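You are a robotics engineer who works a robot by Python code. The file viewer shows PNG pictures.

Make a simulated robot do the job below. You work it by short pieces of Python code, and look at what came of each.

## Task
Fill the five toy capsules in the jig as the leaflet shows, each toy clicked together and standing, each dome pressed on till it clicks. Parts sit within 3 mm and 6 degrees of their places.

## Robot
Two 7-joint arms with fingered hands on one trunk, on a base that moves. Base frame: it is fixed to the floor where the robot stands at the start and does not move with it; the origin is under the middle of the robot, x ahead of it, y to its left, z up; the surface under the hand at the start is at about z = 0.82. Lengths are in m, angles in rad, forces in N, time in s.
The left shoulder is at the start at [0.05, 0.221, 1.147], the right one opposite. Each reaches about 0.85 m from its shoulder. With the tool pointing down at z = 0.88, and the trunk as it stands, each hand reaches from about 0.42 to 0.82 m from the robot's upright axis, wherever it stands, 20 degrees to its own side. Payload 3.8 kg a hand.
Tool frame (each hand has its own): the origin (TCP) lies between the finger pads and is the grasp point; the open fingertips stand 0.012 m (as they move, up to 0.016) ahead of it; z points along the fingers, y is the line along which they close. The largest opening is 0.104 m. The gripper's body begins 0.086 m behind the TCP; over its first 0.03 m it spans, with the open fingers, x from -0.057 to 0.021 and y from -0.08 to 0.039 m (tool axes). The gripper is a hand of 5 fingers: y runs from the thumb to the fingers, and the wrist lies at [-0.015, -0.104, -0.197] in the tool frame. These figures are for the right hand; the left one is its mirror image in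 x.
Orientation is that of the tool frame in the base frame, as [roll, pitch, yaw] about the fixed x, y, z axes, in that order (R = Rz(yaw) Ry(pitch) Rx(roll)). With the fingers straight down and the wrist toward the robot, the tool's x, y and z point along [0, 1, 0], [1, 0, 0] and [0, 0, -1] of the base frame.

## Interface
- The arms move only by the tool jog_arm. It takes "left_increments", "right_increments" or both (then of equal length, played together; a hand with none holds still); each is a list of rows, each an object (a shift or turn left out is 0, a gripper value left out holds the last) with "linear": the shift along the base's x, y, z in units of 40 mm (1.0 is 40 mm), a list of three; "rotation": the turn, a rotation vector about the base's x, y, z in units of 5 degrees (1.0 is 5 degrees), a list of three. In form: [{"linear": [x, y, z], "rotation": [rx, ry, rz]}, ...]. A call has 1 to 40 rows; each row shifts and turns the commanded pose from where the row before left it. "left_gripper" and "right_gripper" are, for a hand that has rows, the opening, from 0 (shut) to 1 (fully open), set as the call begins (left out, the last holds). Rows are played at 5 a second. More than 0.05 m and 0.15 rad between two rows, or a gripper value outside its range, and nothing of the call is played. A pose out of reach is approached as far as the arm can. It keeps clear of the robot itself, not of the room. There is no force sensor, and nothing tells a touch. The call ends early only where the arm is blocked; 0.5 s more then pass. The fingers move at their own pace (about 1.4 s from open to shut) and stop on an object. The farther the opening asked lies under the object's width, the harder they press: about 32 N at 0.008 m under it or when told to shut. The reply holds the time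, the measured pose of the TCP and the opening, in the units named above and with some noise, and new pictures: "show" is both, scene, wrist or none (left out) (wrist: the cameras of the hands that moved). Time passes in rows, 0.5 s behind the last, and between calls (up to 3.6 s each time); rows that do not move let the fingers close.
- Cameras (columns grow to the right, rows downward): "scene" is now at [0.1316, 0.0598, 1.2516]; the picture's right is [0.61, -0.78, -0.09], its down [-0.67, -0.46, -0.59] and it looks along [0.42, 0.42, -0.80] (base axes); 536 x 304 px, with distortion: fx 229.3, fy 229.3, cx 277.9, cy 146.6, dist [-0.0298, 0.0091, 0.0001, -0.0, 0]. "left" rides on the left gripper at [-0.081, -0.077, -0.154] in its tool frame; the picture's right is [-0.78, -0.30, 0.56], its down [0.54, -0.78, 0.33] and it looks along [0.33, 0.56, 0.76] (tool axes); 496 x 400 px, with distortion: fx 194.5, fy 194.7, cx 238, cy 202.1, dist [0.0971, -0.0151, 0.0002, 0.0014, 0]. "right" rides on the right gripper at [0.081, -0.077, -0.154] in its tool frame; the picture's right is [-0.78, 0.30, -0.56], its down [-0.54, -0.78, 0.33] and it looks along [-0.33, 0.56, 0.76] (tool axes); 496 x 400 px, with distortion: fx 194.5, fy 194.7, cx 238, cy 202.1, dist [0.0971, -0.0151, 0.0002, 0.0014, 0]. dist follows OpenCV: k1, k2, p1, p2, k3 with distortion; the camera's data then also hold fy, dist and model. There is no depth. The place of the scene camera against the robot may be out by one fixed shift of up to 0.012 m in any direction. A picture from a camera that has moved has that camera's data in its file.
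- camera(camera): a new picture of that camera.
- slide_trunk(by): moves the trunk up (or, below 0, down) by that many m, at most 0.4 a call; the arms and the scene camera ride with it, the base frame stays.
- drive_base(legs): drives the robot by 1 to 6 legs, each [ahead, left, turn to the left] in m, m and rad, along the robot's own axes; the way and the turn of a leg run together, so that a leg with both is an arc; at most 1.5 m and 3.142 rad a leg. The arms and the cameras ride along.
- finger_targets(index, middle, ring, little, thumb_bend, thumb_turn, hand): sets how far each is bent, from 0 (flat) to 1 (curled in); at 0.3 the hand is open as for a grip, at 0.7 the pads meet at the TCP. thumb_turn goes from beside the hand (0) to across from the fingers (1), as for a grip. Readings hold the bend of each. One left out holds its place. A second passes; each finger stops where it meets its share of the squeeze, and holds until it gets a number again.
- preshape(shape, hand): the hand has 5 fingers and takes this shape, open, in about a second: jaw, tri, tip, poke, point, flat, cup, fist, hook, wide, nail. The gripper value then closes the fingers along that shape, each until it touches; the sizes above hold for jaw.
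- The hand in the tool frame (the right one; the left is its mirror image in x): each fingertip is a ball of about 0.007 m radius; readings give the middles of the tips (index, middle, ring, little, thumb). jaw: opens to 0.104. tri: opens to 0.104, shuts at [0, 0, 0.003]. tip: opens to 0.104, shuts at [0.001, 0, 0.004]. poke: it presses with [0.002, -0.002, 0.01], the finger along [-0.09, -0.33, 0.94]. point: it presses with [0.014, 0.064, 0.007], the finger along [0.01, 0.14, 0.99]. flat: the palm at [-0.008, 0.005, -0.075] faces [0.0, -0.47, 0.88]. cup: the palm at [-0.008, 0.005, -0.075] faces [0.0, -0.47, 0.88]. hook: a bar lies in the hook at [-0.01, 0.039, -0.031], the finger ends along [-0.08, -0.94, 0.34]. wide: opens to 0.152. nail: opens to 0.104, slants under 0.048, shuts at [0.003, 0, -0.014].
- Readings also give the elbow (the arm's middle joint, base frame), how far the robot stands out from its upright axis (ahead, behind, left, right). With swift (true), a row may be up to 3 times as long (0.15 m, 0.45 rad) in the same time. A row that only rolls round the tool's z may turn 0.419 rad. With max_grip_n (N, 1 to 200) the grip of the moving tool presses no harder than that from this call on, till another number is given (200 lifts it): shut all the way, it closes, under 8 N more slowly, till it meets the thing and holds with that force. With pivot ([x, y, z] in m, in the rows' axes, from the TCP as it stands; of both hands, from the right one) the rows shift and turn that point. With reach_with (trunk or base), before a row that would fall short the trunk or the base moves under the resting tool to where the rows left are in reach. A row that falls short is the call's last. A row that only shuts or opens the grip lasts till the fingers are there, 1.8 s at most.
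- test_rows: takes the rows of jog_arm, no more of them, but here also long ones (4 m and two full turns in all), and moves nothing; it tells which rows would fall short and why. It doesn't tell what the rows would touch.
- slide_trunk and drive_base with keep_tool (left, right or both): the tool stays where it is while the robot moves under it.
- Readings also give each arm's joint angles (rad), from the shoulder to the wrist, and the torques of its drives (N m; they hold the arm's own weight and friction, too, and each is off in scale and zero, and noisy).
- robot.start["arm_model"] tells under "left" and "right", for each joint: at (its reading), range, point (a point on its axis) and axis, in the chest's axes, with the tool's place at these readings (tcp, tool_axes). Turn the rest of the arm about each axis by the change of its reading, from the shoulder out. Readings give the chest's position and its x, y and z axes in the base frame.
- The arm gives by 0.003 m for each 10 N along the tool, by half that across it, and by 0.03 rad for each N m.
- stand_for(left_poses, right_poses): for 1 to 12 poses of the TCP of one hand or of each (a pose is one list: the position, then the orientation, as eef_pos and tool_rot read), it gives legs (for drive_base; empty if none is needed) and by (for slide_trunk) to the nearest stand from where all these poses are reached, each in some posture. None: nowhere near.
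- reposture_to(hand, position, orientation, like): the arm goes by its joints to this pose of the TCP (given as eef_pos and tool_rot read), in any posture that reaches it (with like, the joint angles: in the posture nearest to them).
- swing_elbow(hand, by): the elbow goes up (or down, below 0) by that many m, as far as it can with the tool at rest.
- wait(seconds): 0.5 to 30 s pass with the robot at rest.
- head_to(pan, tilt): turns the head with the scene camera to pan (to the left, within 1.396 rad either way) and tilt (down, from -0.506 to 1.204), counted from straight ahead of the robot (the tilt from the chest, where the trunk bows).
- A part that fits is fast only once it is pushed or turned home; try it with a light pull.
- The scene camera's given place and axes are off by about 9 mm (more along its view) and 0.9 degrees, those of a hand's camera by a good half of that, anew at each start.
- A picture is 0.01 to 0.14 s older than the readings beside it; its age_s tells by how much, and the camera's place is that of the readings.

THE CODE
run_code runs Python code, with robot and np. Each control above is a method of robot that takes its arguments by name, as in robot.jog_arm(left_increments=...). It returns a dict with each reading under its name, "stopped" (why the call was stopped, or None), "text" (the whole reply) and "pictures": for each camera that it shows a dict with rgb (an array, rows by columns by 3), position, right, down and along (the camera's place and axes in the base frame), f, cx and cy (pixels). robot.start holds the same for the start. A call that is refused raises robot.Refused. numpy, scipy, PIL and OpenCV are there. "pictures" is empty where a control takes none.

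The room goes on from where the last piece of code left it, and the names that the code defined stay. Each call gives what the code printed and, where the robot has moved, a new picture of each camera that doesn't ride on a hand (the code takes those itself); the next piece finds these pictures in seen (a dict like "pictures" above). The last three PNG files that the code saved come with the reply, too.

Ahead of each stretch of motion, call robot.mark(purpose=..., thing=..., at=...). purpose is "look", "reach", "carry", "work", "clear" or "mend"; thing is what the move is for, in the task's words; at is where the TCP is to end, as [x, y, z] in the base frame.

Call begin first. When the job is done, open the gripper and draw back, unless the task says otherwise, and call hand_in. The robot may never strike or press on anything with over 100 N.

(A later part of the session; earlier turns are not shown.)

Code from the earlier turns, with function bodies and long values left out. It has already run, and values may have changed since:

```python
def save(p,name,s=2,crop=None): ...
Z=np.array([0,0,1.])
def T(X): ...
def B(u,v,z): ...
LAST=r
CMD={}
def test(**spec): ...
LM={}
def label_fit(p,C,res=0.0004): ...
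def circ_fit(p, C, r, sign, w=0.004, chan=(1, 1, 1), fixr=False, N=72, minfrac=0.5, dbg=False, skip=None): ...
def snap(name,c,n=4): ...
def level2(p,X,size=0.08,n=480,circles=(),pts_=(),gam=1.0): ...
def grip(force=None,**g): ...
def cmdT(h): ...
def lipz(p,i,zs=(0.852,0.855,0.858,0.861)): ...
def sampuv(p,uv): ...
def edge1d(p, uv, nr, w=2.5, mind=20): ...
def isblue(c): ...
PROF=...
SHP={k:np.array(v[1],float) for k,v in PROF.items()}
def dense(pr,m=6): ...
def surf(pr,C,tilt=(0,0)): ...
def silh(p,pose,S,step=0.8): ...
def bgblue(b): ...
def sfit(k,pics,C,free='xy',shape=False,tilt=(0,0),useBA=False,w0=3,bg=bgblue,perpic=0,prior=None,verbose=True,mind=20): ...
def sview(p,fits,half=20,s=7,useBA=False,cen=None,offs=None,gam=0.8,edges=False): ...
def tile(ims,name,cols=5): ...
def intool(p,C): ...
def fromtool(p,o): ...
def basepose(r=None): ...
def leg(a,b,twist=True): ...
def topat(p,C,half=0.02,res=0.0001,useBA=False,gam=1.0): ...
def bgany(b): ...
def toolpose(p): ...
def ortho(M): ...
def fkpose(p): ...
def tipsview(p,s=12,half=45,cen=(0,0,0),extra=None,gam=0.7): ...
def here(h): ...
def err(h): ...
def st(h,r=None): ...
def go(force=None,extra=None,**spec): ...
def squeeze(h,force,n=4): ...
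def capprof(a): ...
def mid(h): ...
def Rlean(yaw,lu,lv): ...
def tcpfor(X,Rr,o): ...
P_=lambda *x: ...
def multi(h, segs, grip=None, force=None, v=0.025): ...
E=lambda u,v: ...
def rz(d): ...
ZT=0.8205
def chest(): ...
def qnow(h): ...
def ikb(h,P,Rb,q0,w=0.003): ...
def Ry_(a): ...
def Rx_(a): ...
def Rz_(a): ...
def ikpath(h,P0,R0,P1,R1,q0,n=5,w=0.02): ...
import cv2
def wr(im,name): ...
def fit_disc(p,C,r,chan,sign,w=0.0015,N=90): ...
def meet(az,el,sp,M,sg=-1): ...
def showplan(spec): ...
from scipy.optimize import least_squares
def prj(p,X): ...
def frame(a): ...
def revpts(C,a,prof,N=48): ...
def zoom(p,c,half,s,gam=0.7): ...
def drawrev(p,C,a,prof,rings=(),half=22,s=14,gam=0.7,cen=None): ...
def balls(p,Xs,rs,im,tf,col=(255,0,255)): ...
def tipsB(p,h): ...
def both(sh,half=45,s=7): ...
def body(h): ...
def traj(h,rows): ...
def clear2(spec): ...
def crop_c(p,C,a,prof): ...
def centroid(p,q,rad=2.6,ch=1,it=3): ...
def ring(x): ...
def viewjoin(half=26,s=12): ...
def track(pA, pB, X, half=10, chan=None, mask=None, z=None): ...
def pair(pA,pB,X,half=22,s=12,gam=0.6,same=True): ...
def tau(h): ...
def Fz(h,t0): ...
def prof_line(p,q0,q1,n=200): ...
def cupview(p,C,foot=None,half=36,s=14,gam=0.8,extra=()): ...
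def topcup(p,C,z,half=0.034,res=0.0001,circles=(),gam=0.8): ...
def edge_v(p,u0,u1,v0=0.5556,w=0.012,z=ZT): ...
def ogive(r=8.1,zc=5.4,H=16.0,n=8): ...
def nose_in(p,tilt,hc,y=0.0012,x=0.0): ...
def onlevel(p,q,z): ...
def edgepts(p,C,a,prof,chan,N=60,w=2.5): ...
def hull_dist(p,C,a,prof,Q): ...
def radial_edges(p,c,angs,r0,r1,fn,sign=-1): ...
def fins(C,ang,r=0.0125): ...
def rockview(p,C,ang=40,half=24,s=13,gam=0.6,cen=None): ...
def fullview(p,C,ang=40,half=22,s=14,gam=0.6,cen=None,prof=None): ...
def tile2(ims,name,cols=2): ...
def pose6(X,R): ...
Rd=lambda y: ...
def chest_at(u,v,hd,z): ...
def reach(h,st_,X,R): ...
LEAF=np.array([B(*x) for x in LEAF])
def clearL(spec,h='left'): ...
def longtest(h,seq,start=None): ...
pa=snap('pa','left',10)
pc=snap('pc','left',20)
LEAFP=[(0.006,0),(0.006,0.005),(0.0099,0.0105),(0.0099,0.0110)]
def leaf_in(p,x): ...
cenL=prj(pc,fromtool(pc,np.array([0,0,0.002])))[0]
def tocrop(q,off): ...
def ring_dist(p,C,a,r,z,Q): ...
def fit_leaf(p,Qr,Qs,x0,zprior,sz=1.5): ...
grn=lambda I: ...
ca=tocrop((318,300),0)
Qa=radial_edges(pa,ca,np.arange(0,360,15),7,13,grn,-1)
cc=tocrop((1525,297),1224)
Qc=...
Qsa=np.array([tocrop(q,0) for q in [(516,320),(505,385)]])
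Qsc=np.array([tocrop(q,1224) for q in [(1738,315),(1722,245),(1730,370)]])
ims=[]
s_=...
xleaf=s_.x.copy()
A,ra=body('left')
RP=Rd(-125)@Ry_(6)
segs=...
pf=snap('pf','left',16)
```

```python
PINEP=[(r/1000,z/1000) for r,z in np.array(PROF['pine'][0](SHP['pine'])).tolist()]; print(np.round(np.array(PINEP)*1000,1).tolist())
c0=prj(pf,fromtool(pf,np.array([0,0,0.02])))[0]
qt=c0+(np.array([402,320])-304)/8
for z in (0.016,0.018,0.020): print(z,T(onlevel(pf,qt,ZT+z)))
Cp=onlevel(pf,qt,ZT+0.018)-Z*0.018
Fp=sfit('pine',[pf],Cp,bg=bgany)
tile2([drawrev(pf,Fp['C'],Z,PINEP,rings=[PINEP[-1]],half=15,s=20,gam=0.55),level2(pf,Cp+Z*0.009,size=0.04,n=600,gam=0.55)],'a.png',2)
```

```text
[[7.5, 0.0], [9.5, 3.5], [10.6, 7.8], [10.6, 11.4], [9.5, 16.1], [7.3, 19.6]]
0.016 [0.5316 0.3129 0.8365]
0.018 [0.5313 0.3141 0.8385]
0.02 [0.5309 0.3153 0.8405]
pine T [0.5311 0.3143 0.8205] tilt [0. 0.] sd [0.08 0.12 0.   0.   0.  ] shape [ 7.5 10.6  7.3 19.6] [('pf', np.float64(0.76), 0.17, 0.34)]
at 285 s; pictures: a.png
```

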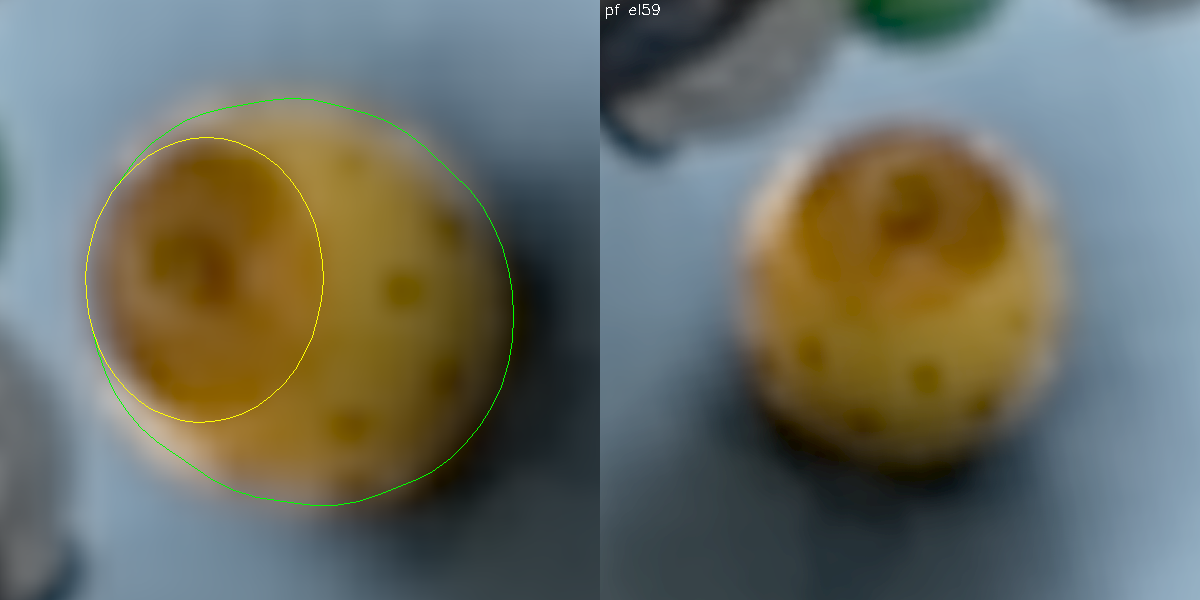

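```python
cc=tocrop((900,300),612)
gch=lambda I:I[:,1]-0.5*I[:,0]-0.5*I[:,2]
Qc=np.r_[radial_edges(pf,cc,np.arange(110,226,12),6,12,gch,-1),radial_edges(pf,cc,[-55,-48],6,11,lambda I:I[:,2],1),[tocrop(q,612) for q in [(1043,290),(1038,340)]]]
Qs=radial_edges(pf,tocrop((1020,320),612),np.arange(-60,41,15),3,8,lambda I:I[:,2],1)
def res_(x):
    C,a=leaf_in(pf,x)
    return np.r_[ring_dist(pf,C,a,0.0099,0.0108,Qc)/0.4,ring_dist(pf,C,a,0.006,0,Qs)/0.25,(x[2]-0.3)/1.5,(x[0]+0.2)/0.7,(x[1]-0.5)/0.9]
s_=least_squares(res_,xleaf,x_scale=[1,1,1,5,5],jac='3-point'); print(s_.x.round(1),round(s_.cost,1))
C,a=leaf_in(pf,s_.x); Cn_tool=intool(pf,C); print(Cn_tool,T(C),T(a))
im=drawrev(pf,C,a,LEAFP,rings=[(0.0099,0.0108),(0.006,0)],half=17,s=18,gam=0.55,cen=cenL)
for x in (np.r_[Qc,Qs]-cenL+17)*18: cv2.circle(im,tuple(np.round(x).astype(int).tolist()),2,(255,0,0),-1)
wr(im,'a.png')
```

```text
[-0.2  0.6  0.4  8.   2.8] 29.1
[-0.0017  0.0001  0.0111] [0.5309 0.3113 0.8631] [-0.001  -0.0606  0.9982]
at 285 s; pictures: a.png
```

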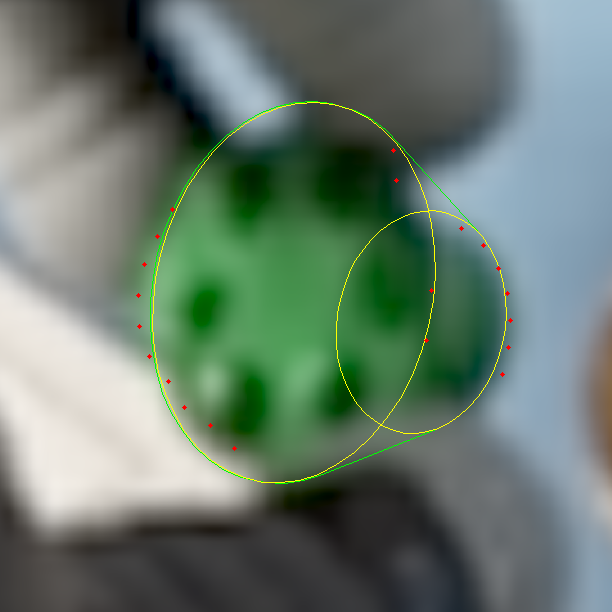

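```python
c=cmdT('left')
go(left=dict(wps=[(c[0]+0.0002,c[1]+0.0028,c[2]-0.008),(c[0]+0.0002,c[1]+0.0028,c[2]-0.016)],R=RP,v=0.006,blend=0.004))
t0=tau('left')
pg=snap('pg','left',12)
Fp2=sfit('pine',[pg],Fp['C'],bg=bgany)
print(T(fromtool(pg,Cn_tool)))
print('pine',track(pf,pg,Fp['C']+B(-0.002,0.009,0.008),5),'pink',track(pf,pg,B(0.451,0.22,ZT+0.008),14),'dome',track(pf,pg,B(0.556,0.385,ZT+0.004),32))
cenP=prj(pg,Fp['C']+Z*0.02)[0]
tile2([drawrev(pg,Fp['C'],Z,PINEP,rings=[PINEP[-1]],half=22,s=14,gam=0.55,cen=cenP),drawrev(pg,Fp2['C'],Z,PINEP,rings=[PINEP[-1]],half=22,s=14,gam=0.55,cen=cenP)],'a.png',2)
```

```text
left T [0.534  0.3143 0.8578] yaw -125.4 tilt [ 5.02 -3.4 ] w 0.0107 q [1.679, 1.625, -2.238, 2.363, 0.363, -0.99, 1.344] t 286.3 ('err', array([ 0.8, -1.5, -1.2]))
pine T [0.5324 0.3152 0.8205] tilt [0. 0.] sd [0.1  0.21 0.   0.   0.  ] shape [ 7.5 10.6  7.3 19.6] [('pg', np.float64(0.52), 0.26, 0.54)]
[0.5336 0.3146 0.8467]
pine (array([1.23, 1.12]), np.float64(0.09)) pink (array([2.07, 1.63]), np.float64(0.02)) dome (array([1.42, 0.16]), np.float64(0.01))
at 286 s; pictures: scene, a.png
```

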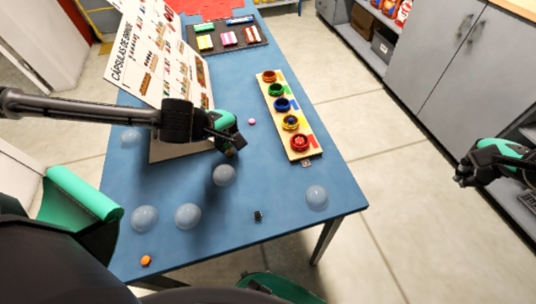

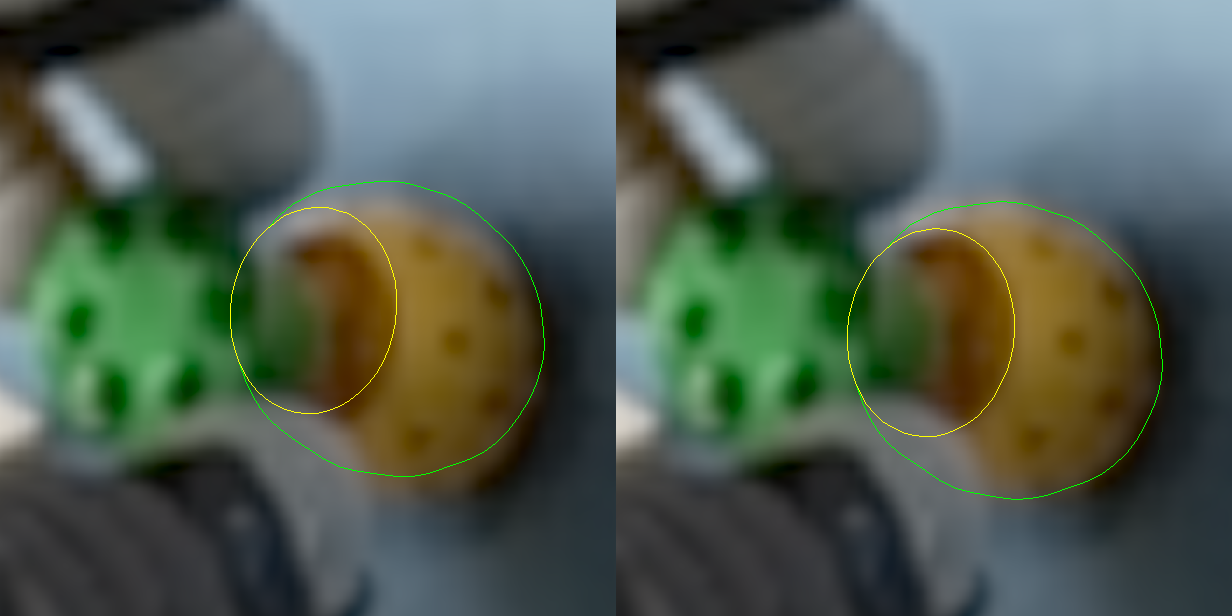

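```python
c=cmdT('left')
go(left=dict(wps=[(c[0]-0.0011,c[1]+0.0007,c[2]-0.0008),(c[0]-0.0011,c[1]+0.0007,c[2]-0.0058)],R=RP,v=0.0013,blend=0.001))
print(Fz('left',t0),LAST['left_fingertips'],LAST['left_grip_width'])
ph=snap('ph','left',12)
print(T(fromtool(ph,Cn_tool)))
print('pine',track(pg,ph,Fp2['C']+B(-0.002,0.009,0.008),5),'pink',track(pg,ph,B(0.452,0.221,ZT+0.008),14),'dome',track(pg,ph,B(0.557,0.385,ZT+0.004),32))
tile2([zoom(p,cenP,22,14,0.55)[0] for p in (pg,ph)],'a.png',2)
```

```text
left T [0.5329 0.3166 0.8528] yaw -125.4 tilt [ 5.07 -3.38] w 0.0107 q [1.669, 1.609, -2.246, 2.354, 0.342, -0.986, 1.37] t 288.1 ('err', array([ 0.8,  0.1, -0.4]))
-1.0 [[-0.009, 0.0096, 0.0041], [0.0092, 0.0116, 0.0046], [0.0251, -0.0071, -0.0578], [0.036, -0.0082, -0.0637], [-0.0003, -0.0142, 0.0035]] 0.0107
[0.5324 0.3168 0.8416]
pine (array([-0.22,  2.39]), np.float64(0.1)) pink (array([-0.48,  0.7 ]), np.float64(0.02)) dome (array([-0.09,  0.85]), np.float64(0.01))
at 288 s; pictures: scene, a.png
```

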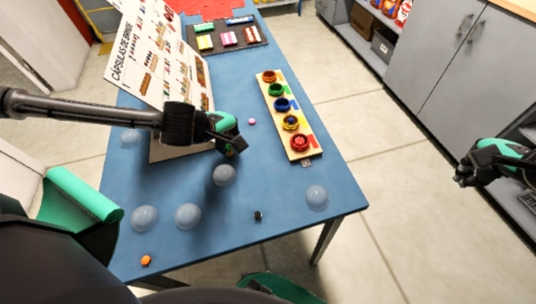

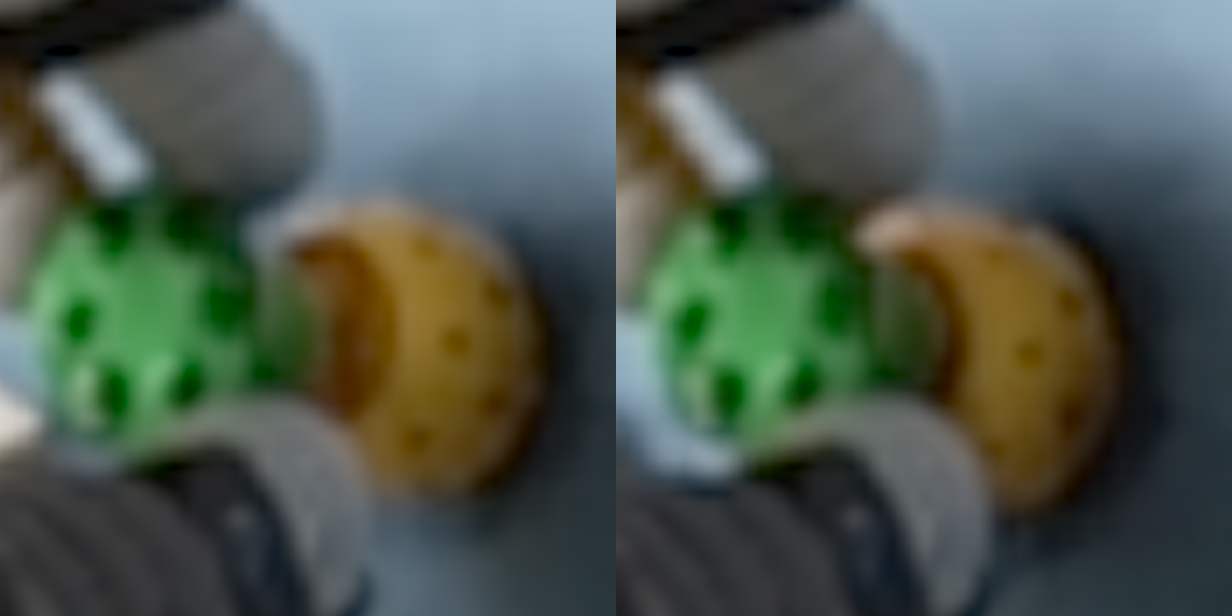

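```python
c=cmdT('left')
go(left=dict(wps=[(c[0],c[1],c[2]-0.001)],R=RP,v=0.001))
grip(left=0.25)
pi_=snap('pi','left',12)
tile2([zoom(p,cenP,22,14,0.55)[0] for p in (ph,pi_)],'a.png',2)
```

```text
left T [0.5312 0.3161 0.8524] yaw -125.5 tilt [ 4.99 -3.44] w 0.0107 q [1.665, 1.606, -2.246, 2.353, 0.34, -0.984, 1.374] t 289.0 ('err', array([-0.9, -0.4,  0.2]))
left T [0.5311 0.316  0.8522] yaw -125.5 tilt [ 4.99 -3.44] w 0.0246 q [1.665, 1.606, -2.248, 2.353, 0.339, -0.984, 1.374] t 290.2 ('err', array([-1. , -0.5,  0. ]))
   tips [[-0.0089, 0.0198, 0.0046], [0.0092, 0.0204, 0.0041], [0.0, -0.0202, 0.0031]]
at 290 s; pictures: scene, a.png
```

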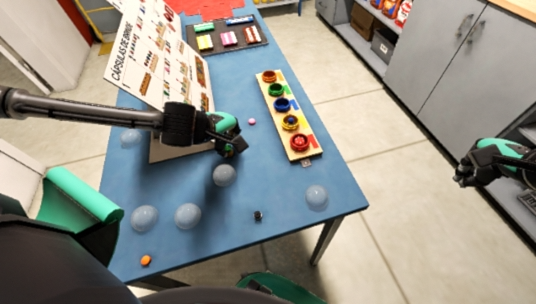

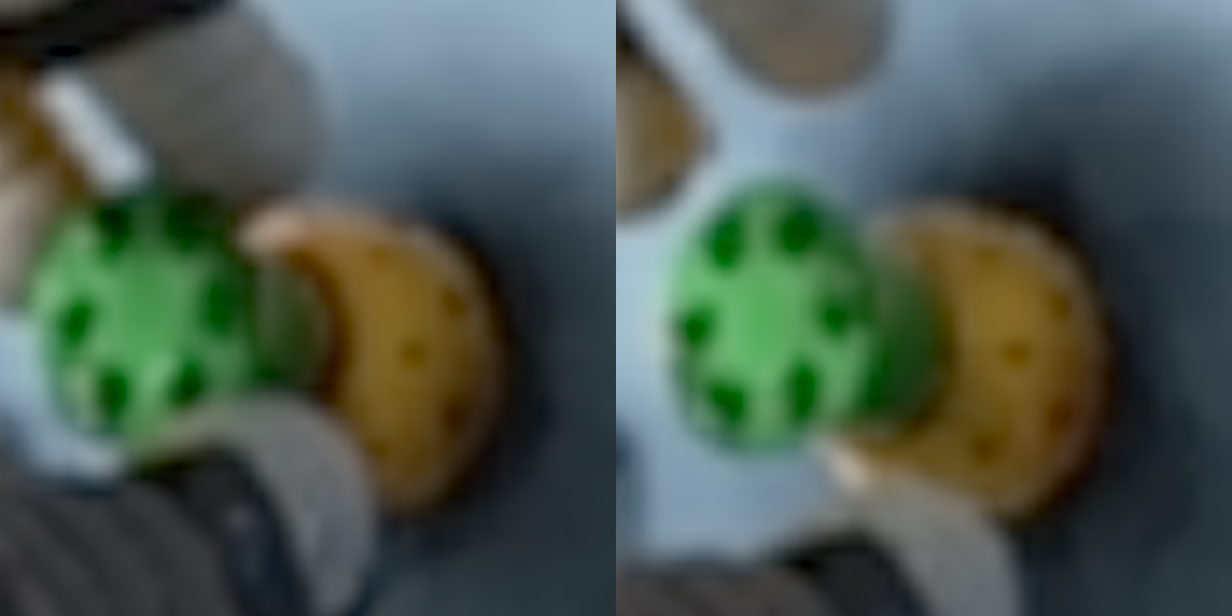

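```python
YL=-125
c=cmdT('left'); print(c)
robot.mark(purpose='work',thing='click the green leaves onto the pineapple',at=B(c[0],c[1],0.851).tolist())
go(left=dict(wps=[(c[0],c[1],0.864),(c[0]+0.0002,c[1]+0.001,0.8725)],yaw=YL,rs=(0.4,1),v=0.006,w=0.05))
pj_=snap('pj','left',14)
Fp3=sfit('pine',[pj_],B(0.531,0.3165,ZT),bg=bgany)
f_=circ_fit(pj_,Fp3['C']+Z*0.032,0.0095,-1,w=0.003,chan=(-0.5,1,-0.5),minfrac=0.3); print(T(f_[0]),f_[1:],intool(pj_,f_[0]),intool(pj_,Fp3['C']))
cenQ=prj(pj_,Fp3['C']+Z*0.018)[0]
tile2([drawrev(pj_,Fp3['C'],Z,PINEP,rings=[PINEP[-1]],half=20,s=15,gam=0.55,cen=cenQ),drawrev(pj_,Fp3['C']+Z*0.0212,Z,LEAFP,rings=[(0.0099,0.0108),(0.006,0)],half=20,s=15,gam=0.55,cen=cenQ)],'a.png',2)
```

```text
[0.5321 0.3165 0.8522]
left T [0.5324 0.3164 0.8723] yaw -125.5 tilt [ 0.18 -0.18] w 0.0255 q [1.682, 1.724, -2.192, 2.381, 0.45, -0.883, 1.274] t 291.7 ('err', array([ 0.1, -1.1, -0.2]))
pine T [0.5335 0.3154 0.8205] tilt [0. 0.] sd [0.1  0.13 0.   0.   0.  ] shape [ 7.5 10.6  7.3 19.6] [('pj', np.float64(0.57), 0.08, 0.42)]
[0.5333 0.3156 0.8525] (np.float64(0.009005027044314056), np.float64(0.0002880086794038469), np.float64(0.7916666666666666)) [0.0011 0.     0.0198] [0.0012 0.0001 0.0518]
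at 292 s; pictures: scene, a.png
```

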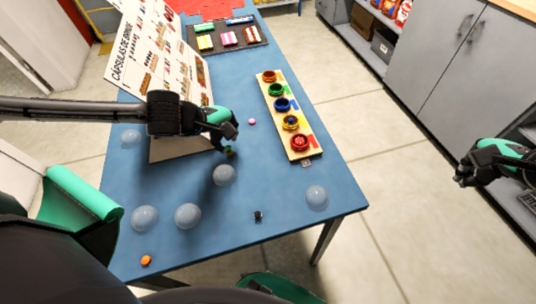

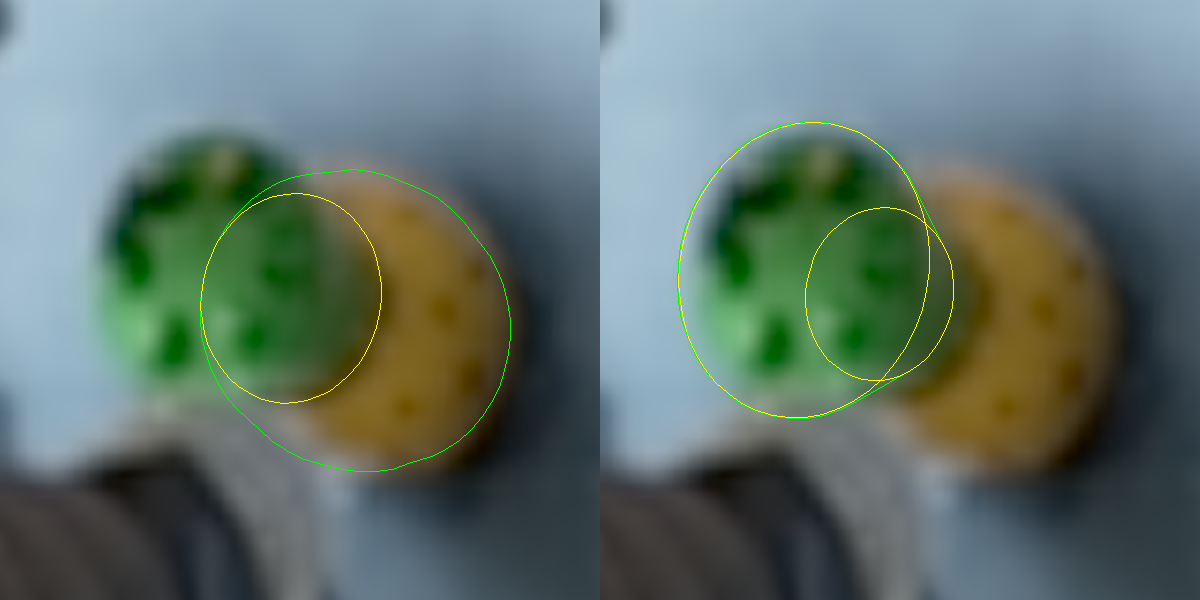

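```python
c=cmdT('left'); dxy=T(CMD['left'][1]@np.array([0.0011,-0.0012,0])); s1=c[:2]+dxy[:2]
go(left=dict(wps=[(s1[0],s1[1],0.8685)],yaw=YL,v=0.001,grip=0.02),force=25)
t0=tau('left'); print(LAST['left_fingertips'])
go(left=dict(wps=[(s1[0],s1[1],0.857)],yaw=YL,v=0.003))
print(Fz('left',t0),LAST['left_fingertips'])
pk=snap('pk','left',10)
cen=prj(pk,Fp3['C']+Z*0.02)[0]
tile([zoom(p,cen,22,14,0.55)[0] for p in (pj_,pk)],'a.png',2)
```

```text
left T [0.5323 0.3169 0.8674] yaw -125.4 tilt [ 0.06 -0.18] w 0.0037 q [1.676, 1.724, -2.199, 2.377, 0.433, -0.874, 1.285] t 294.1 ('err', array([-1.6, -1. , -1.1]))
[[-0.009, 0.0079, 0.0046], [0.0088, 0.0087, 0.0037], [0.0249, -0.0072, -0.056], [0.0366, -0.0078, -0.0624], [0.0007, -0.0088, 0.0031]]
left T [0.5334 0.3167 0.8618] yaw -125.5 tilt [-0.17 -0.6 ] w 0.0025 q [1.662, 1.705, -2.215, 2.36, 0.391, -0.855, 1.323] t 295.7 ('err', array([-0.4, -1.2,  4.8]))
12.0 [[-0.0083, 0.0077, 0.0038], [0.0079, 0.0071, 0.0031], [0.0249, -0.0072, -0.056], [0.0366, -0.0078, -0.0624], [-0.0004, -0.0082, 0.0033]]
at 296 s; pictures: scene, a.png
```

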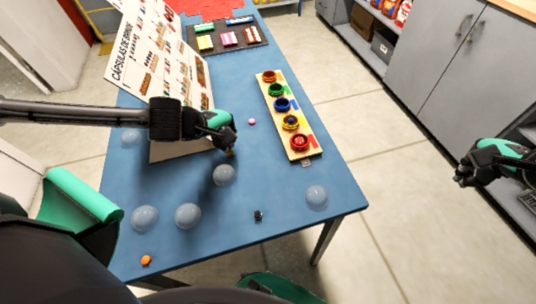

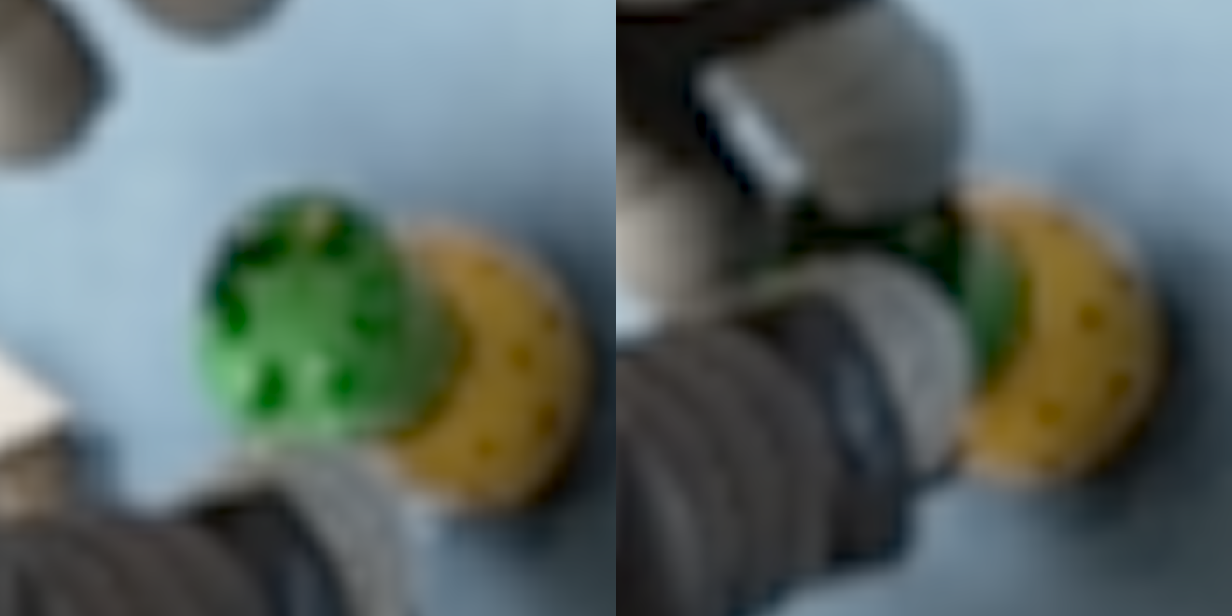

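```python
c=cmdT('left')
go(left=dict(wps=[(c[0],c[1],c[2]-0.003)],yaw=YL,v=0.002))
print(Fz('left',t0),LAST['left_fingertips'])
pm=snap('pm','left',10)
tile([zoom(p,cen,22,14,0.55)[0] for p in (pk,pm)],'a.png',2)
```

```text
left T [0.535  0.3165 0.8589] yaw -125.6 tilt [-0.04 -0.59] w 0.0035 q [1.658, 1.7, -2.218, 2.356, 0.382, -0.857, 1.332] t 296.9 ('err', array([ 1.1, -1.3,  4.9]))
13.9 [[-0.009, 0.0107, 0.0046], [0.0107, 0.0061, 0.0025], [0.0249, -0.0072, -0.056], [0.0366, -0.0078, -0.0624], [0.0009, -0.0084, 0.0029]]
at 297 s; pictures: scene, a.png
```

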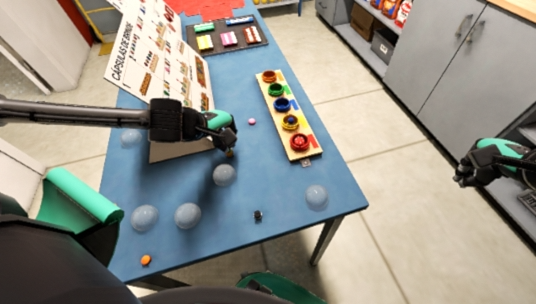

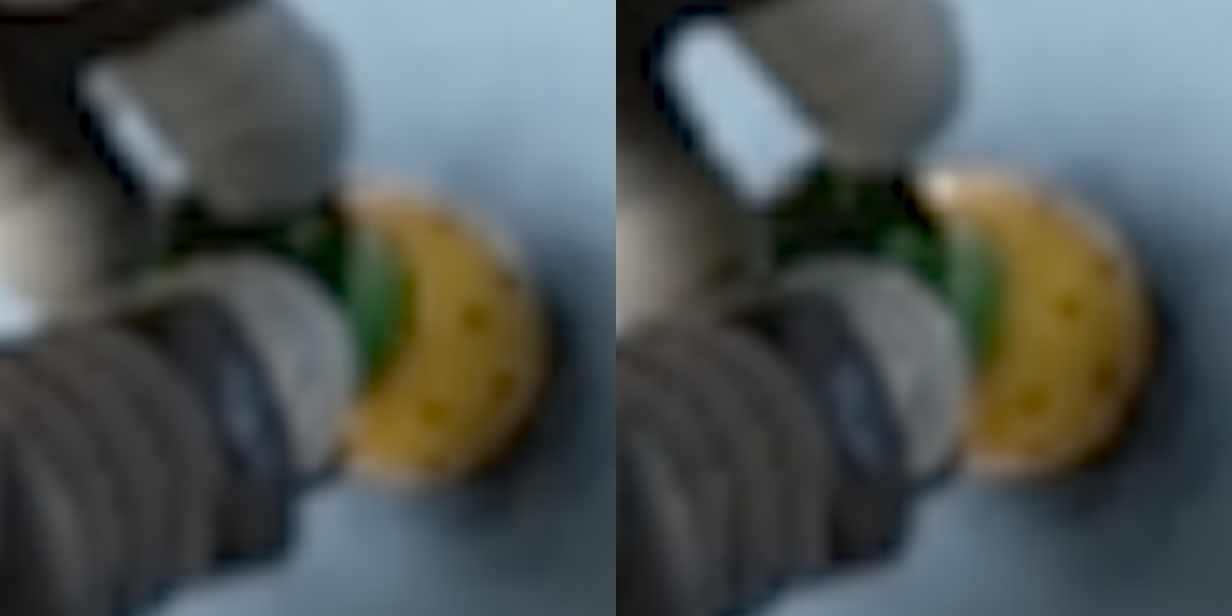

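```python
c=cmdT('left')
robot.mark(purpose='reach',thing='pineapple with leaves',at=B(c[0],c[1],0.851).tolist())
go(left=dict(wps=[(c[0],c[1],0.8615)],yaw=YL,v=0.004))
go(left=dict(wps=[(c[0],c[1],0.8635)],yaw=YL,v=0.002,grip=0.26))
po=snap('po','left',14)
Fp4=sfit('pine',[po],B(0.5335,0.3155,ZT),bg=bgany)
cenQ=prj(po,Fp4['C']+Z*0.018)[0]
LEAFP=[(0.0065,0),(0.0065,0.005),(0.009,0.0105),(0.009,0.0110)]
tile2([drawrev(p,F['C']+Z*0.0196,Z,LEAFP,rings=[(0.009,0.0108),(0.0065,0)],half=20,s=15,gam=0.55,cen=prj(p,F['C']+Z*0.018)[0]) for p,F in ((pj_,Fp3),(po,Fp4))],'a.png',2)
print(intool(po,Fp4['C']))
```

```text
left T [0.5338 0.3172 0.8617] yaw -125.5 tilt [ 0.14 -0.16] w 0.0019 q [1.656, 1.707, -2.206, 2.363, 0.403, -0.862, 1.314] t 298.1 ('err', array([-0. , -0.6,  0.2]))
left T [0.5339 0.3169 0.8617] yaw -125.5 tilt [ 0.04 -0.14] w 0.0282 q [1.658, 1.71, -2.203, 2.365, 0.41, -0.864, 1.309] t 299.8 ('err', array([-0. , -0.9, -1.8]))
pine T [0.5326 0.3164 0.8205] tilt [0. 0.] sd [0.1  0.18 0.   0.   0.  ] shape [ 7.5 10.6  7.3 19.6] [('po', np.float64(0.48), 0.08, 0.55)]
[-0.0008  0.0011  0.0412]
at 300 s; pictures: scene, a.png
```

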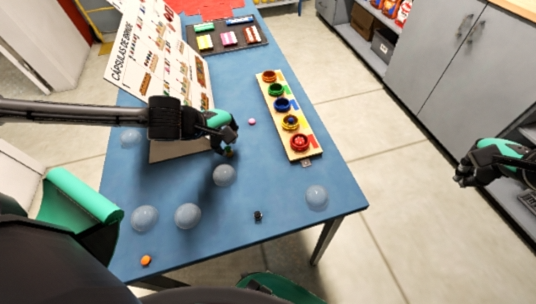

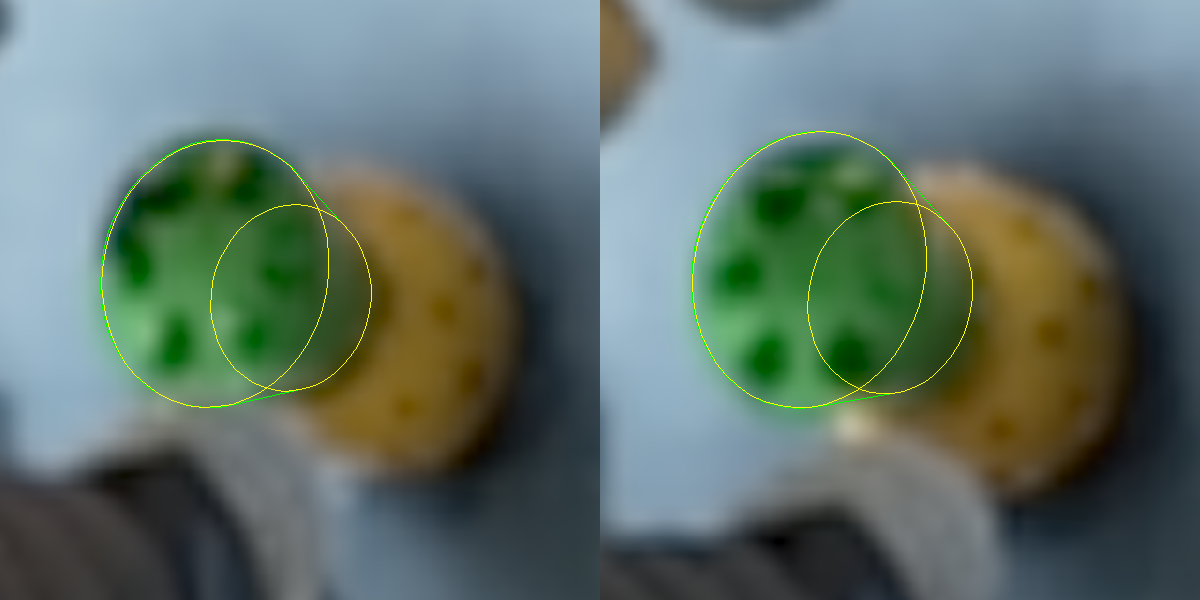

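```python
c=cmdT('left'); dxy=T(CMD['left'][1]@np.array([-0.0007,0.0006,0])); s1=c[:2]+dxy[:2]
go(left=dict(wps=[(s1[0],s1[1],0.8532)],yaw=YL,v=0.006))
grip(force=1.5,left=0.0)
pp=snap('pp','left',8)
robot.mark(purpose='work',thing='pineapple: light pull to check the click',at=B(s1[0],s1[1],0.861).tolist())
go(left=dict(wps=[(s1[0],s1[1],0.8612)],yaw=YL,v=0.004))
pq=snap('pq','left',12)
cen=prj(pp,fromtool(pp,np.array([0,0,0.013])))[0]
tile([zoom(p,cen,22,14,0.55)[0] for p in (pp,pq)],'a.png',2); print(LAST['left_fingertips'],LAST['left_grip_width'])
```

```text
left T [0.5339 0.3179 0.8524] yaw -125.5 tilt [ 0.17 -0.1 ] w 0.0282 q [1.644, 1.681, -2.222, 2.344, 0.372, -0.85, 1.354] t 300.7 ('err', array([ 0.9,  0.1, -0.8]))
left T [0.5341 0.3179 0.8524] yaw -125.5 tilt [ 0.17 -0.12] w 0.0128 q [1.644, 1.681, -2.222, 2.344, 0.372, -0.85, 1.354] t 302.1 ('err', array([ 1.1,  0.1, -0.8]))
   tips [[-0.0089, 0.0077, 0.0046], [0.0091, 0.0141, 0.0043], [0.0001, -0.0168, 0.0031]]
left T [0.533  0.3157 0.8604] yaw -125.6 tilt [ 0.15 -0.22] w 0.0103 q [1.648, 1.702, -2.201, 2.358, 0.4, -0.859, 1.321] t 303.2 ('err', array([ 0.1, -2. , -0.8]))
[[-0.0089, 0.0077, 0.0046], [0.0083, 0.0131, 0.0047], [0.0247, -0.0068, -0.0577], [0.0365, -0.0084, -0.0634], [0.0001, -0.0168, 0.0031]] 0.0103
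at 303 s; pictures: scene, a.png
```

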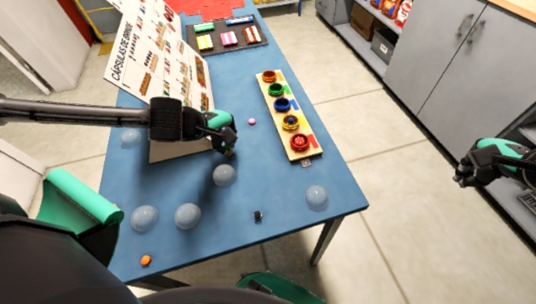

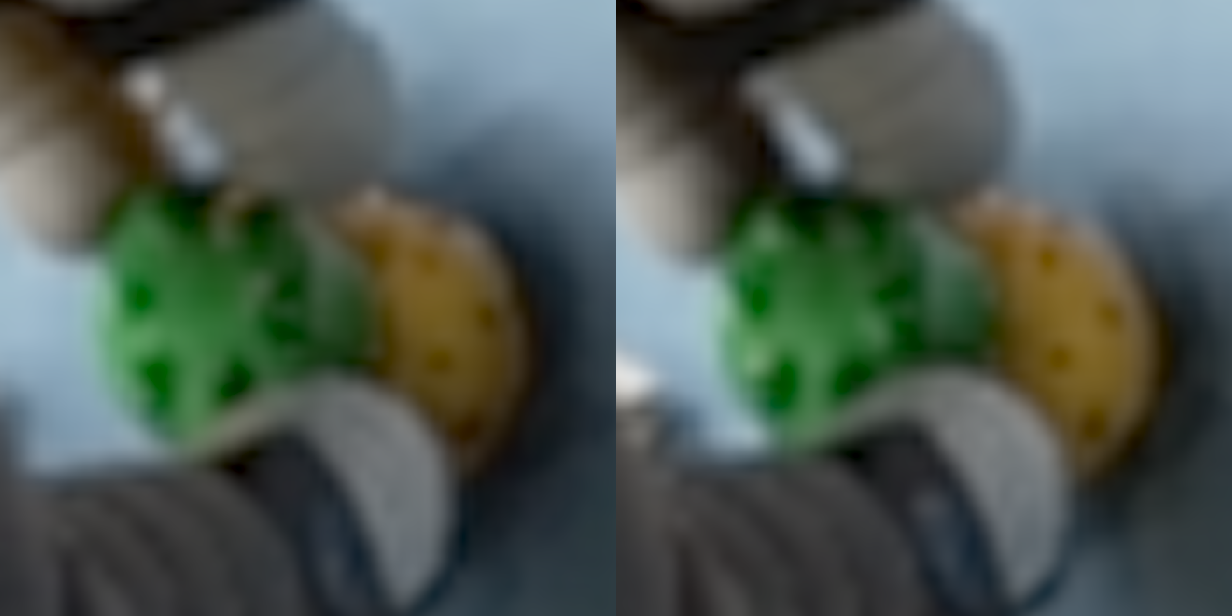

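```python
YL=-135
robot.mark(purpose='carry',thing='pineapple into the blue cup',at=B(0.3505,0.202,0.865).tolist())
spec=dict(left=dict(wps=[(0.515,0.305,0.885),(0.40,0.232,0.903),(0.350,0.2045,0.900)],yaw=YL,v=0.028,blend=0.03,rs=(0.2,1)))
test(**spec); clearL(spec)
go(**spec)
print(LAST['left_fingertips'],LAST['left_grip_width'])
pf=snap('pf','left',14)
lipz(pf,2,zs=(0.855,0.857,0.859))
Cl=B(0.3505,0.202,0.857)
tile2([cupview(pf,Cl,half=38,s=8,gam=0.55),zoom(pf,cen,22,14,0.55)[0]],'a.png',2)
```

```text
11 rows: ['every row is in reach']
leaflet clearance mm [26, 30, 40, 57, 76, 94, 114, 134, 152, 169, 181, 186]
left T [0.3498 0.2046 0.8997] yaw -135.1 tilt [0.26 0.2 ] w 0.0102 q [1.714, 1.054, -2.011, 1.71, 0.983, -0.742, 0.993] t 305.9 ('err', array([-0.2,  0.1, -0.3]))
[[-0.0089, 0.0077, 0.0046], [0.0083, 0.0131, 0.0047], [0.0247, -0.0068, -0.0577], [0.0365, -0.0084, -0.0634], [0.0001, -0.0168, 0.0031]] 0.0102
at 306 s; pictures: scene, a.png
```

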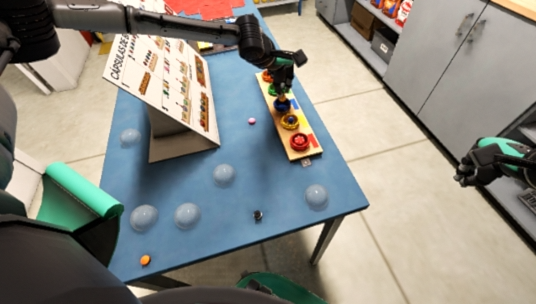

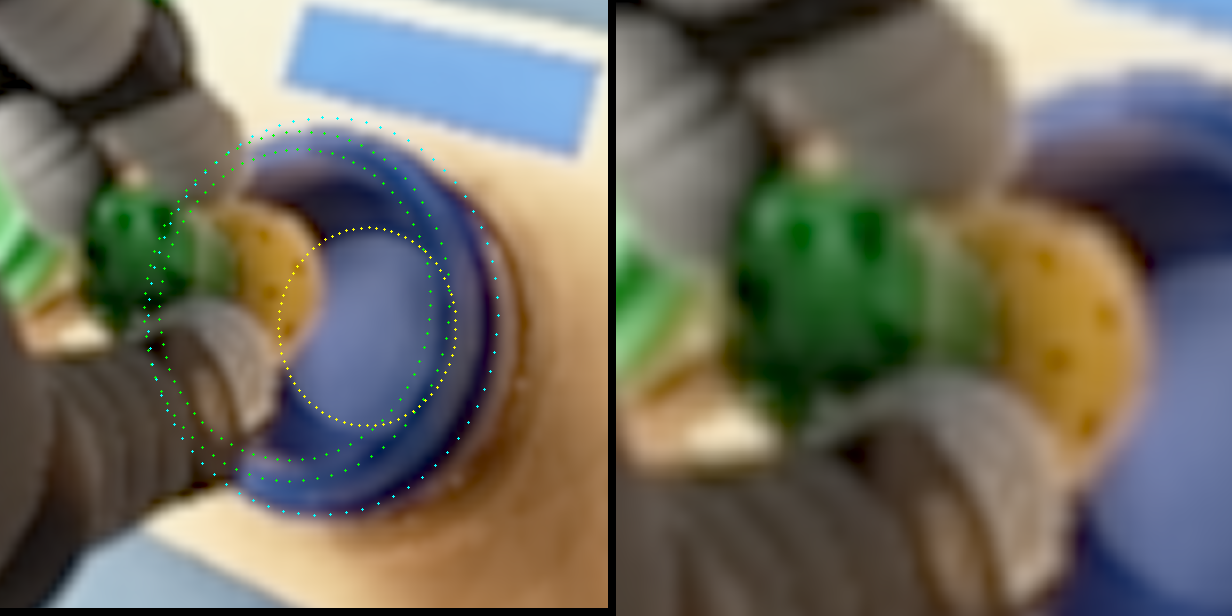

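```python
Cg=fromtool(pf,np.array([0.001,-0.001,0.0322]))
Fq=sfit('pine',[pf],Cg,bg=bgany); print(intool(pf,Fq['C']))
ych=lambda I:I[:,0]-I[:,2]
cp=prj(pf,Fq['C']+Z*0.01)[0]
Qp=radial_edges(pf,cp,np.arange(-85,50,10),6,14,ych,-1)
s_=least_squares(lambda x:hull_dist(pf,Cg+B(x[0],x[1],0)/1000,Z,PINEP,Qp),[0.,0.],jac='3-point',x_scale=1); Cfoot=Cg+B(*s_.x,0)/1000; print(T(Cfoot),intool(pf,Cfoot),s_.fun.round(1))
qb=cen+(np.array([210,300])-308)/14
Ccr=onlevel(pf,qb,Cg[2]+0.0318); print('crown',T(Ccr),intool(pf,Ccr))
f0b=circ_fit(pf,B(0.3505,0.202,0.850),0.0275,1,w=0.003,chan=(1,0.5,0),minfrac=0.2); print(T(f0b[0]),f0b[1:])
L2=label_fit(pf,LM['l2']); print(T(L2[0] if isinstance(L2,tuple) else L2),T(LM['l2']),T(LM['h2']))
im=drawrev(pf,Cfoot,Z,PINEP,half=22,s=14,gam=0.55,cen=cen)
tile2([topcup(pf,B(0.3515,0.2025,0),0.857,circles=(0.0211,0.0237),gam=0.5),topcup(pf,B(0.3515,0.2025,0),0.850,circles=(0.0275,),gam=0.5),im],'a.png',3)
```

```text
pine T [0.3505 0.2051 0.8675] tilt [0. 0.] sd [0.23 0.11 0.   0.   0.  ] shape [ 7.5 10.6  7.3 19.6] [('pf', np.float64(0.24), -0.02, 0.38)]
[ 0.0001 -0.0006  0.0322]
[0.3508 0.2051 0.8675] [ 0.0003 -0.0009  0.0322] [-0.5 -0.3 -0.2 -0.   0.3  0.5  0.4  0.2 -0.  -0.1 -0.2 -0.2 -0.2 -0.1]
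crown [0.3514 0.2051 0.8993] [ 0.0008 -0.0015  0.0004]
[0.3514 0.2028 0.85  ] (np.float64(0.027258753617600173), np.float64(0.00024096296401891052), np.float64(0.611111111111111))
[0.3119 0.203  0.8374] [0.3119 0.2001 0.8374] [0.3504 0.2002 0.8373]
at 306 s; pictures: none, as the robot has not moved
```

```python
c=cmdT('left'); s1=c[:2]+np.array([0.0006,-0.0022])
go(left=dict(wps=[(s1[0],s1[1],0.888),(s1[0],s1[1],0.872)],yaw=YL,v=0.01,blend=0.006))
t0=tau('left'); p1=snap('p1','left',10)
foot_tool=intool(pf,Cfoot)
f0b=circ_fit(p1,B(0.3514,0.2028,0.850),0.0275,1,w=0.003,chan=(1,0.5,0),minfrac=0.2); print(T(f0b[0]),f0b[1:])
off=T(f0b[0])[:2]-T(fromtool(p1,foot_tool))[:2]; print(off*1000)
wr(cupview(p1,f0b[0]+Z*0.007,half=38,s=10,gam=0.55,extra=[(fromtool(p1,foot_tool)+Z*0.0095,0.0106)]),'a.png')
```

```text
left T [0.3494 0.2026 0.8707] yaw -135.2 tilt [0.23 0.28] w 0.0102 q [1.649, 1.028, -2.012, 1.665, 0.929, -0.693, 1.031] t 307.0 ('err', array([-1.2,  0.3, -1.3]))
[0.3501 0.2037 0.85  ] (np.float64(0.02727510080128604), np.float64(0.0003541404192401263), np.float64(0.5833333333333333))
[-0.3527  0.6171]
at 307 s; pictures: scene, a.png
```

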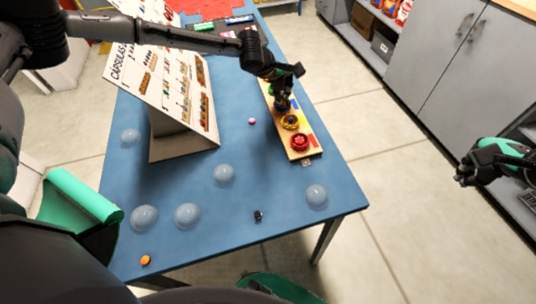

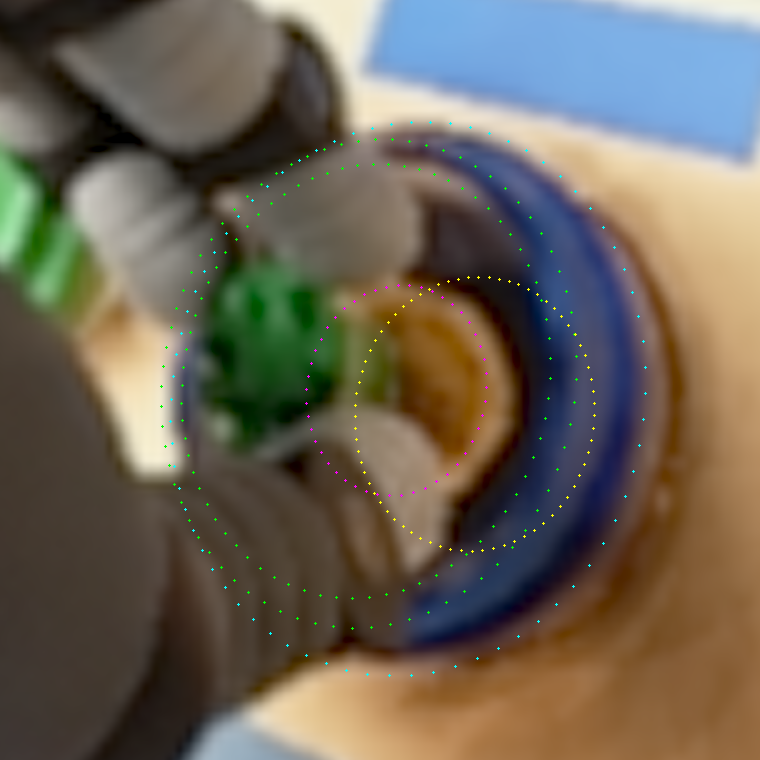

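```python
c=cmdT('left')
go(left=dict(wps=[(c[0]-0.0003,c[1]+0.0004,0.8658)],yaw=YL,v=0.002))
print(Fz('left',t0),LAST['left_fingertips'])
p2=snap('p2','left',10)
cen3=prj(p2,B(0.3501,0.2037,0.857))[0]
tile2([zoom(p,cen3,36,9,0.55)[0] for p in (p1,p2)],'a.png',2)
print(track(p1,p2,B(0.312,0.225,0.8375),12),T(toolpose(p2)[0]-toolpose(p1)[0])*1000)
```

```text
left T [0.3501 0.2027 0.865 ] yaw -135.1 tilt [0.15 0.17] w 0.0102 q [1.634, 1.021, -2.011, 1.655, 0.913, -0.682, 1.045] t 308.4 ('err', array([-0.2, -0. , -0.8]))
1.6 [[-0.0089, 0.0077, 0.0046], [0.0083, 0.0131, 0.0047], [0.0247, -0.0068, -0.0577], [0.0365, -0.0084, -0.0634], [0.0001, -0.0168, 0.0031]]
(array([ 0.71, -0.26]), np.float64(0.01)) [ 0.665   0.1156 -5.689 ]
at 308 s; pictures: scene, a.png
```

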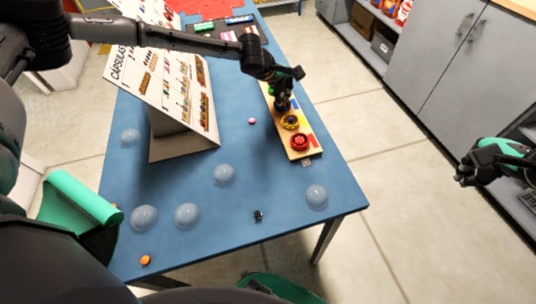

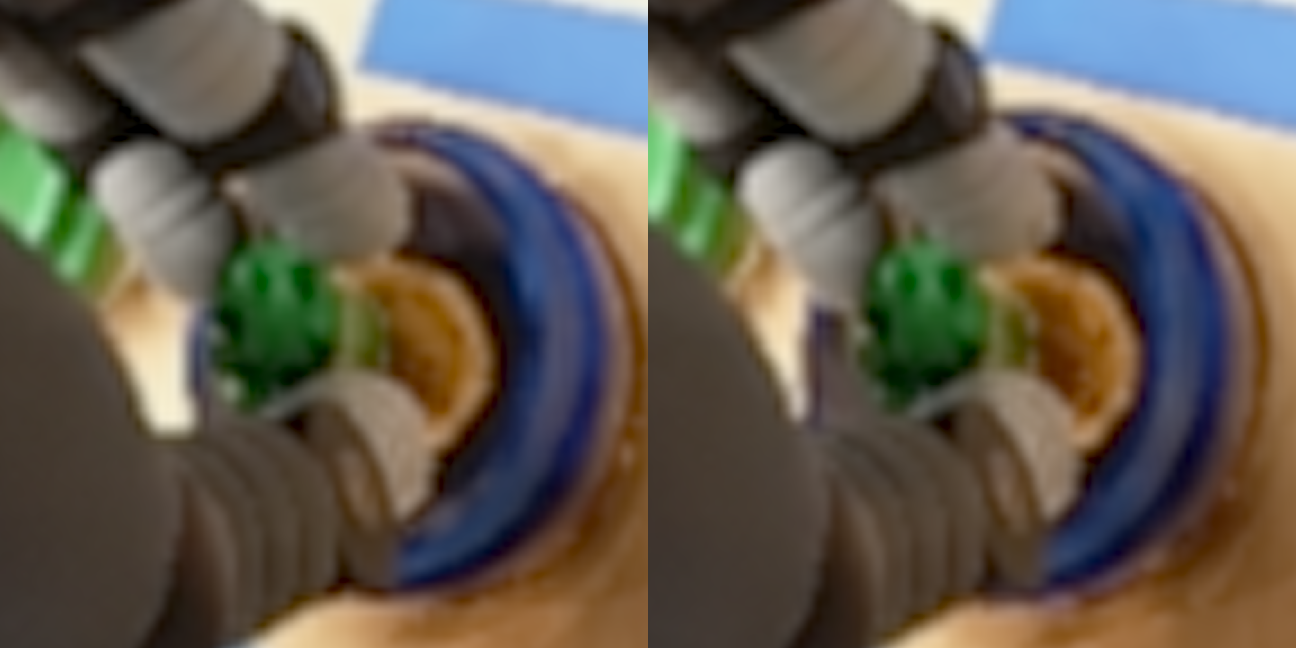

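```python
c=cmdT('left')
go(left=dict(wps=[(c[0],c[1],c[2]+0.0025)],yaw=YL,v=0.003))
robot.mark(purpose='clear',thing='pineapple',at=B(c[0]+0.008,c[1],0.905).tolist())
grip(left=0.225)
p4=snap('p4','left',8)
go(left=dict(wps=[(c[0],c[1],0.888),(c[0]+0.008,c[1],0.908)],yaw=YL,v=0.012))
p5=snap('p5','left',14)
f0b=circ_fit(p5,B(0.3505,0.203,0.850),0.0275,1,w=0.003,chan=(1,0.5,0),minfrac=0.2); print(T(f0b[0]),f0b[1:]); Cc=f0b[0]
Cg=np.r_[Cc[:2],0.8325]
cp=prj(p5,Cg+Z*0.01)[0]
tile2([zoom(p4,cen3,33,9,0.55)[0],drawrev(p5,Cg,Z,PINEP,rings=[(0.009,0.0304),(0.0211,0.0245),(0.0275,0.0175)],half=30,s=10,gam=0.55,cen=prj(p5,Cc)[0])],'a.png',2)
```

```text
left T [0.3508 0.2017 0.8676] yaw -135.1 tilt [0.19 0.17] w 0.0103 q [1.637, 1.025, -2.009, 1.66, 0.916, -0.686, 1.04] t 309.0 ('err', array([ 0.5, -1. , -0.7]))
left T [0.3511 0.2011 0.868 ] yaw -135.2 tilt [0.19 0.14] w 0.0269 q [1.637, 1.025, -2.009, 1.66, 0.916, -0.686, 1.04] t 310.6 ('err', array([ 0.8, -1.6, -0.3]))
   tips [[-0.0094, 0.0193, 0.0046], [0.0086, 0.0189, 0.0045], [-0.0003, -0.0226, 0.0037]]
left T [0.3588 0.2027 0.9082] yaw -135.1 tilt [0.17 0.23] w 0.0238 q [1.705, 1.094, -1.976, 1.735, 0.993, -0.761, 0.958] t 312.2 ('err', array([0.5, 0. , 0.2]))
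[0.3494 0.202  0.85  ] (np.float64(0.02736492349021657), np.float64(0.0002932059492463689), np.float64(0.875))
at 312 s; pictures: scene, a.png
```

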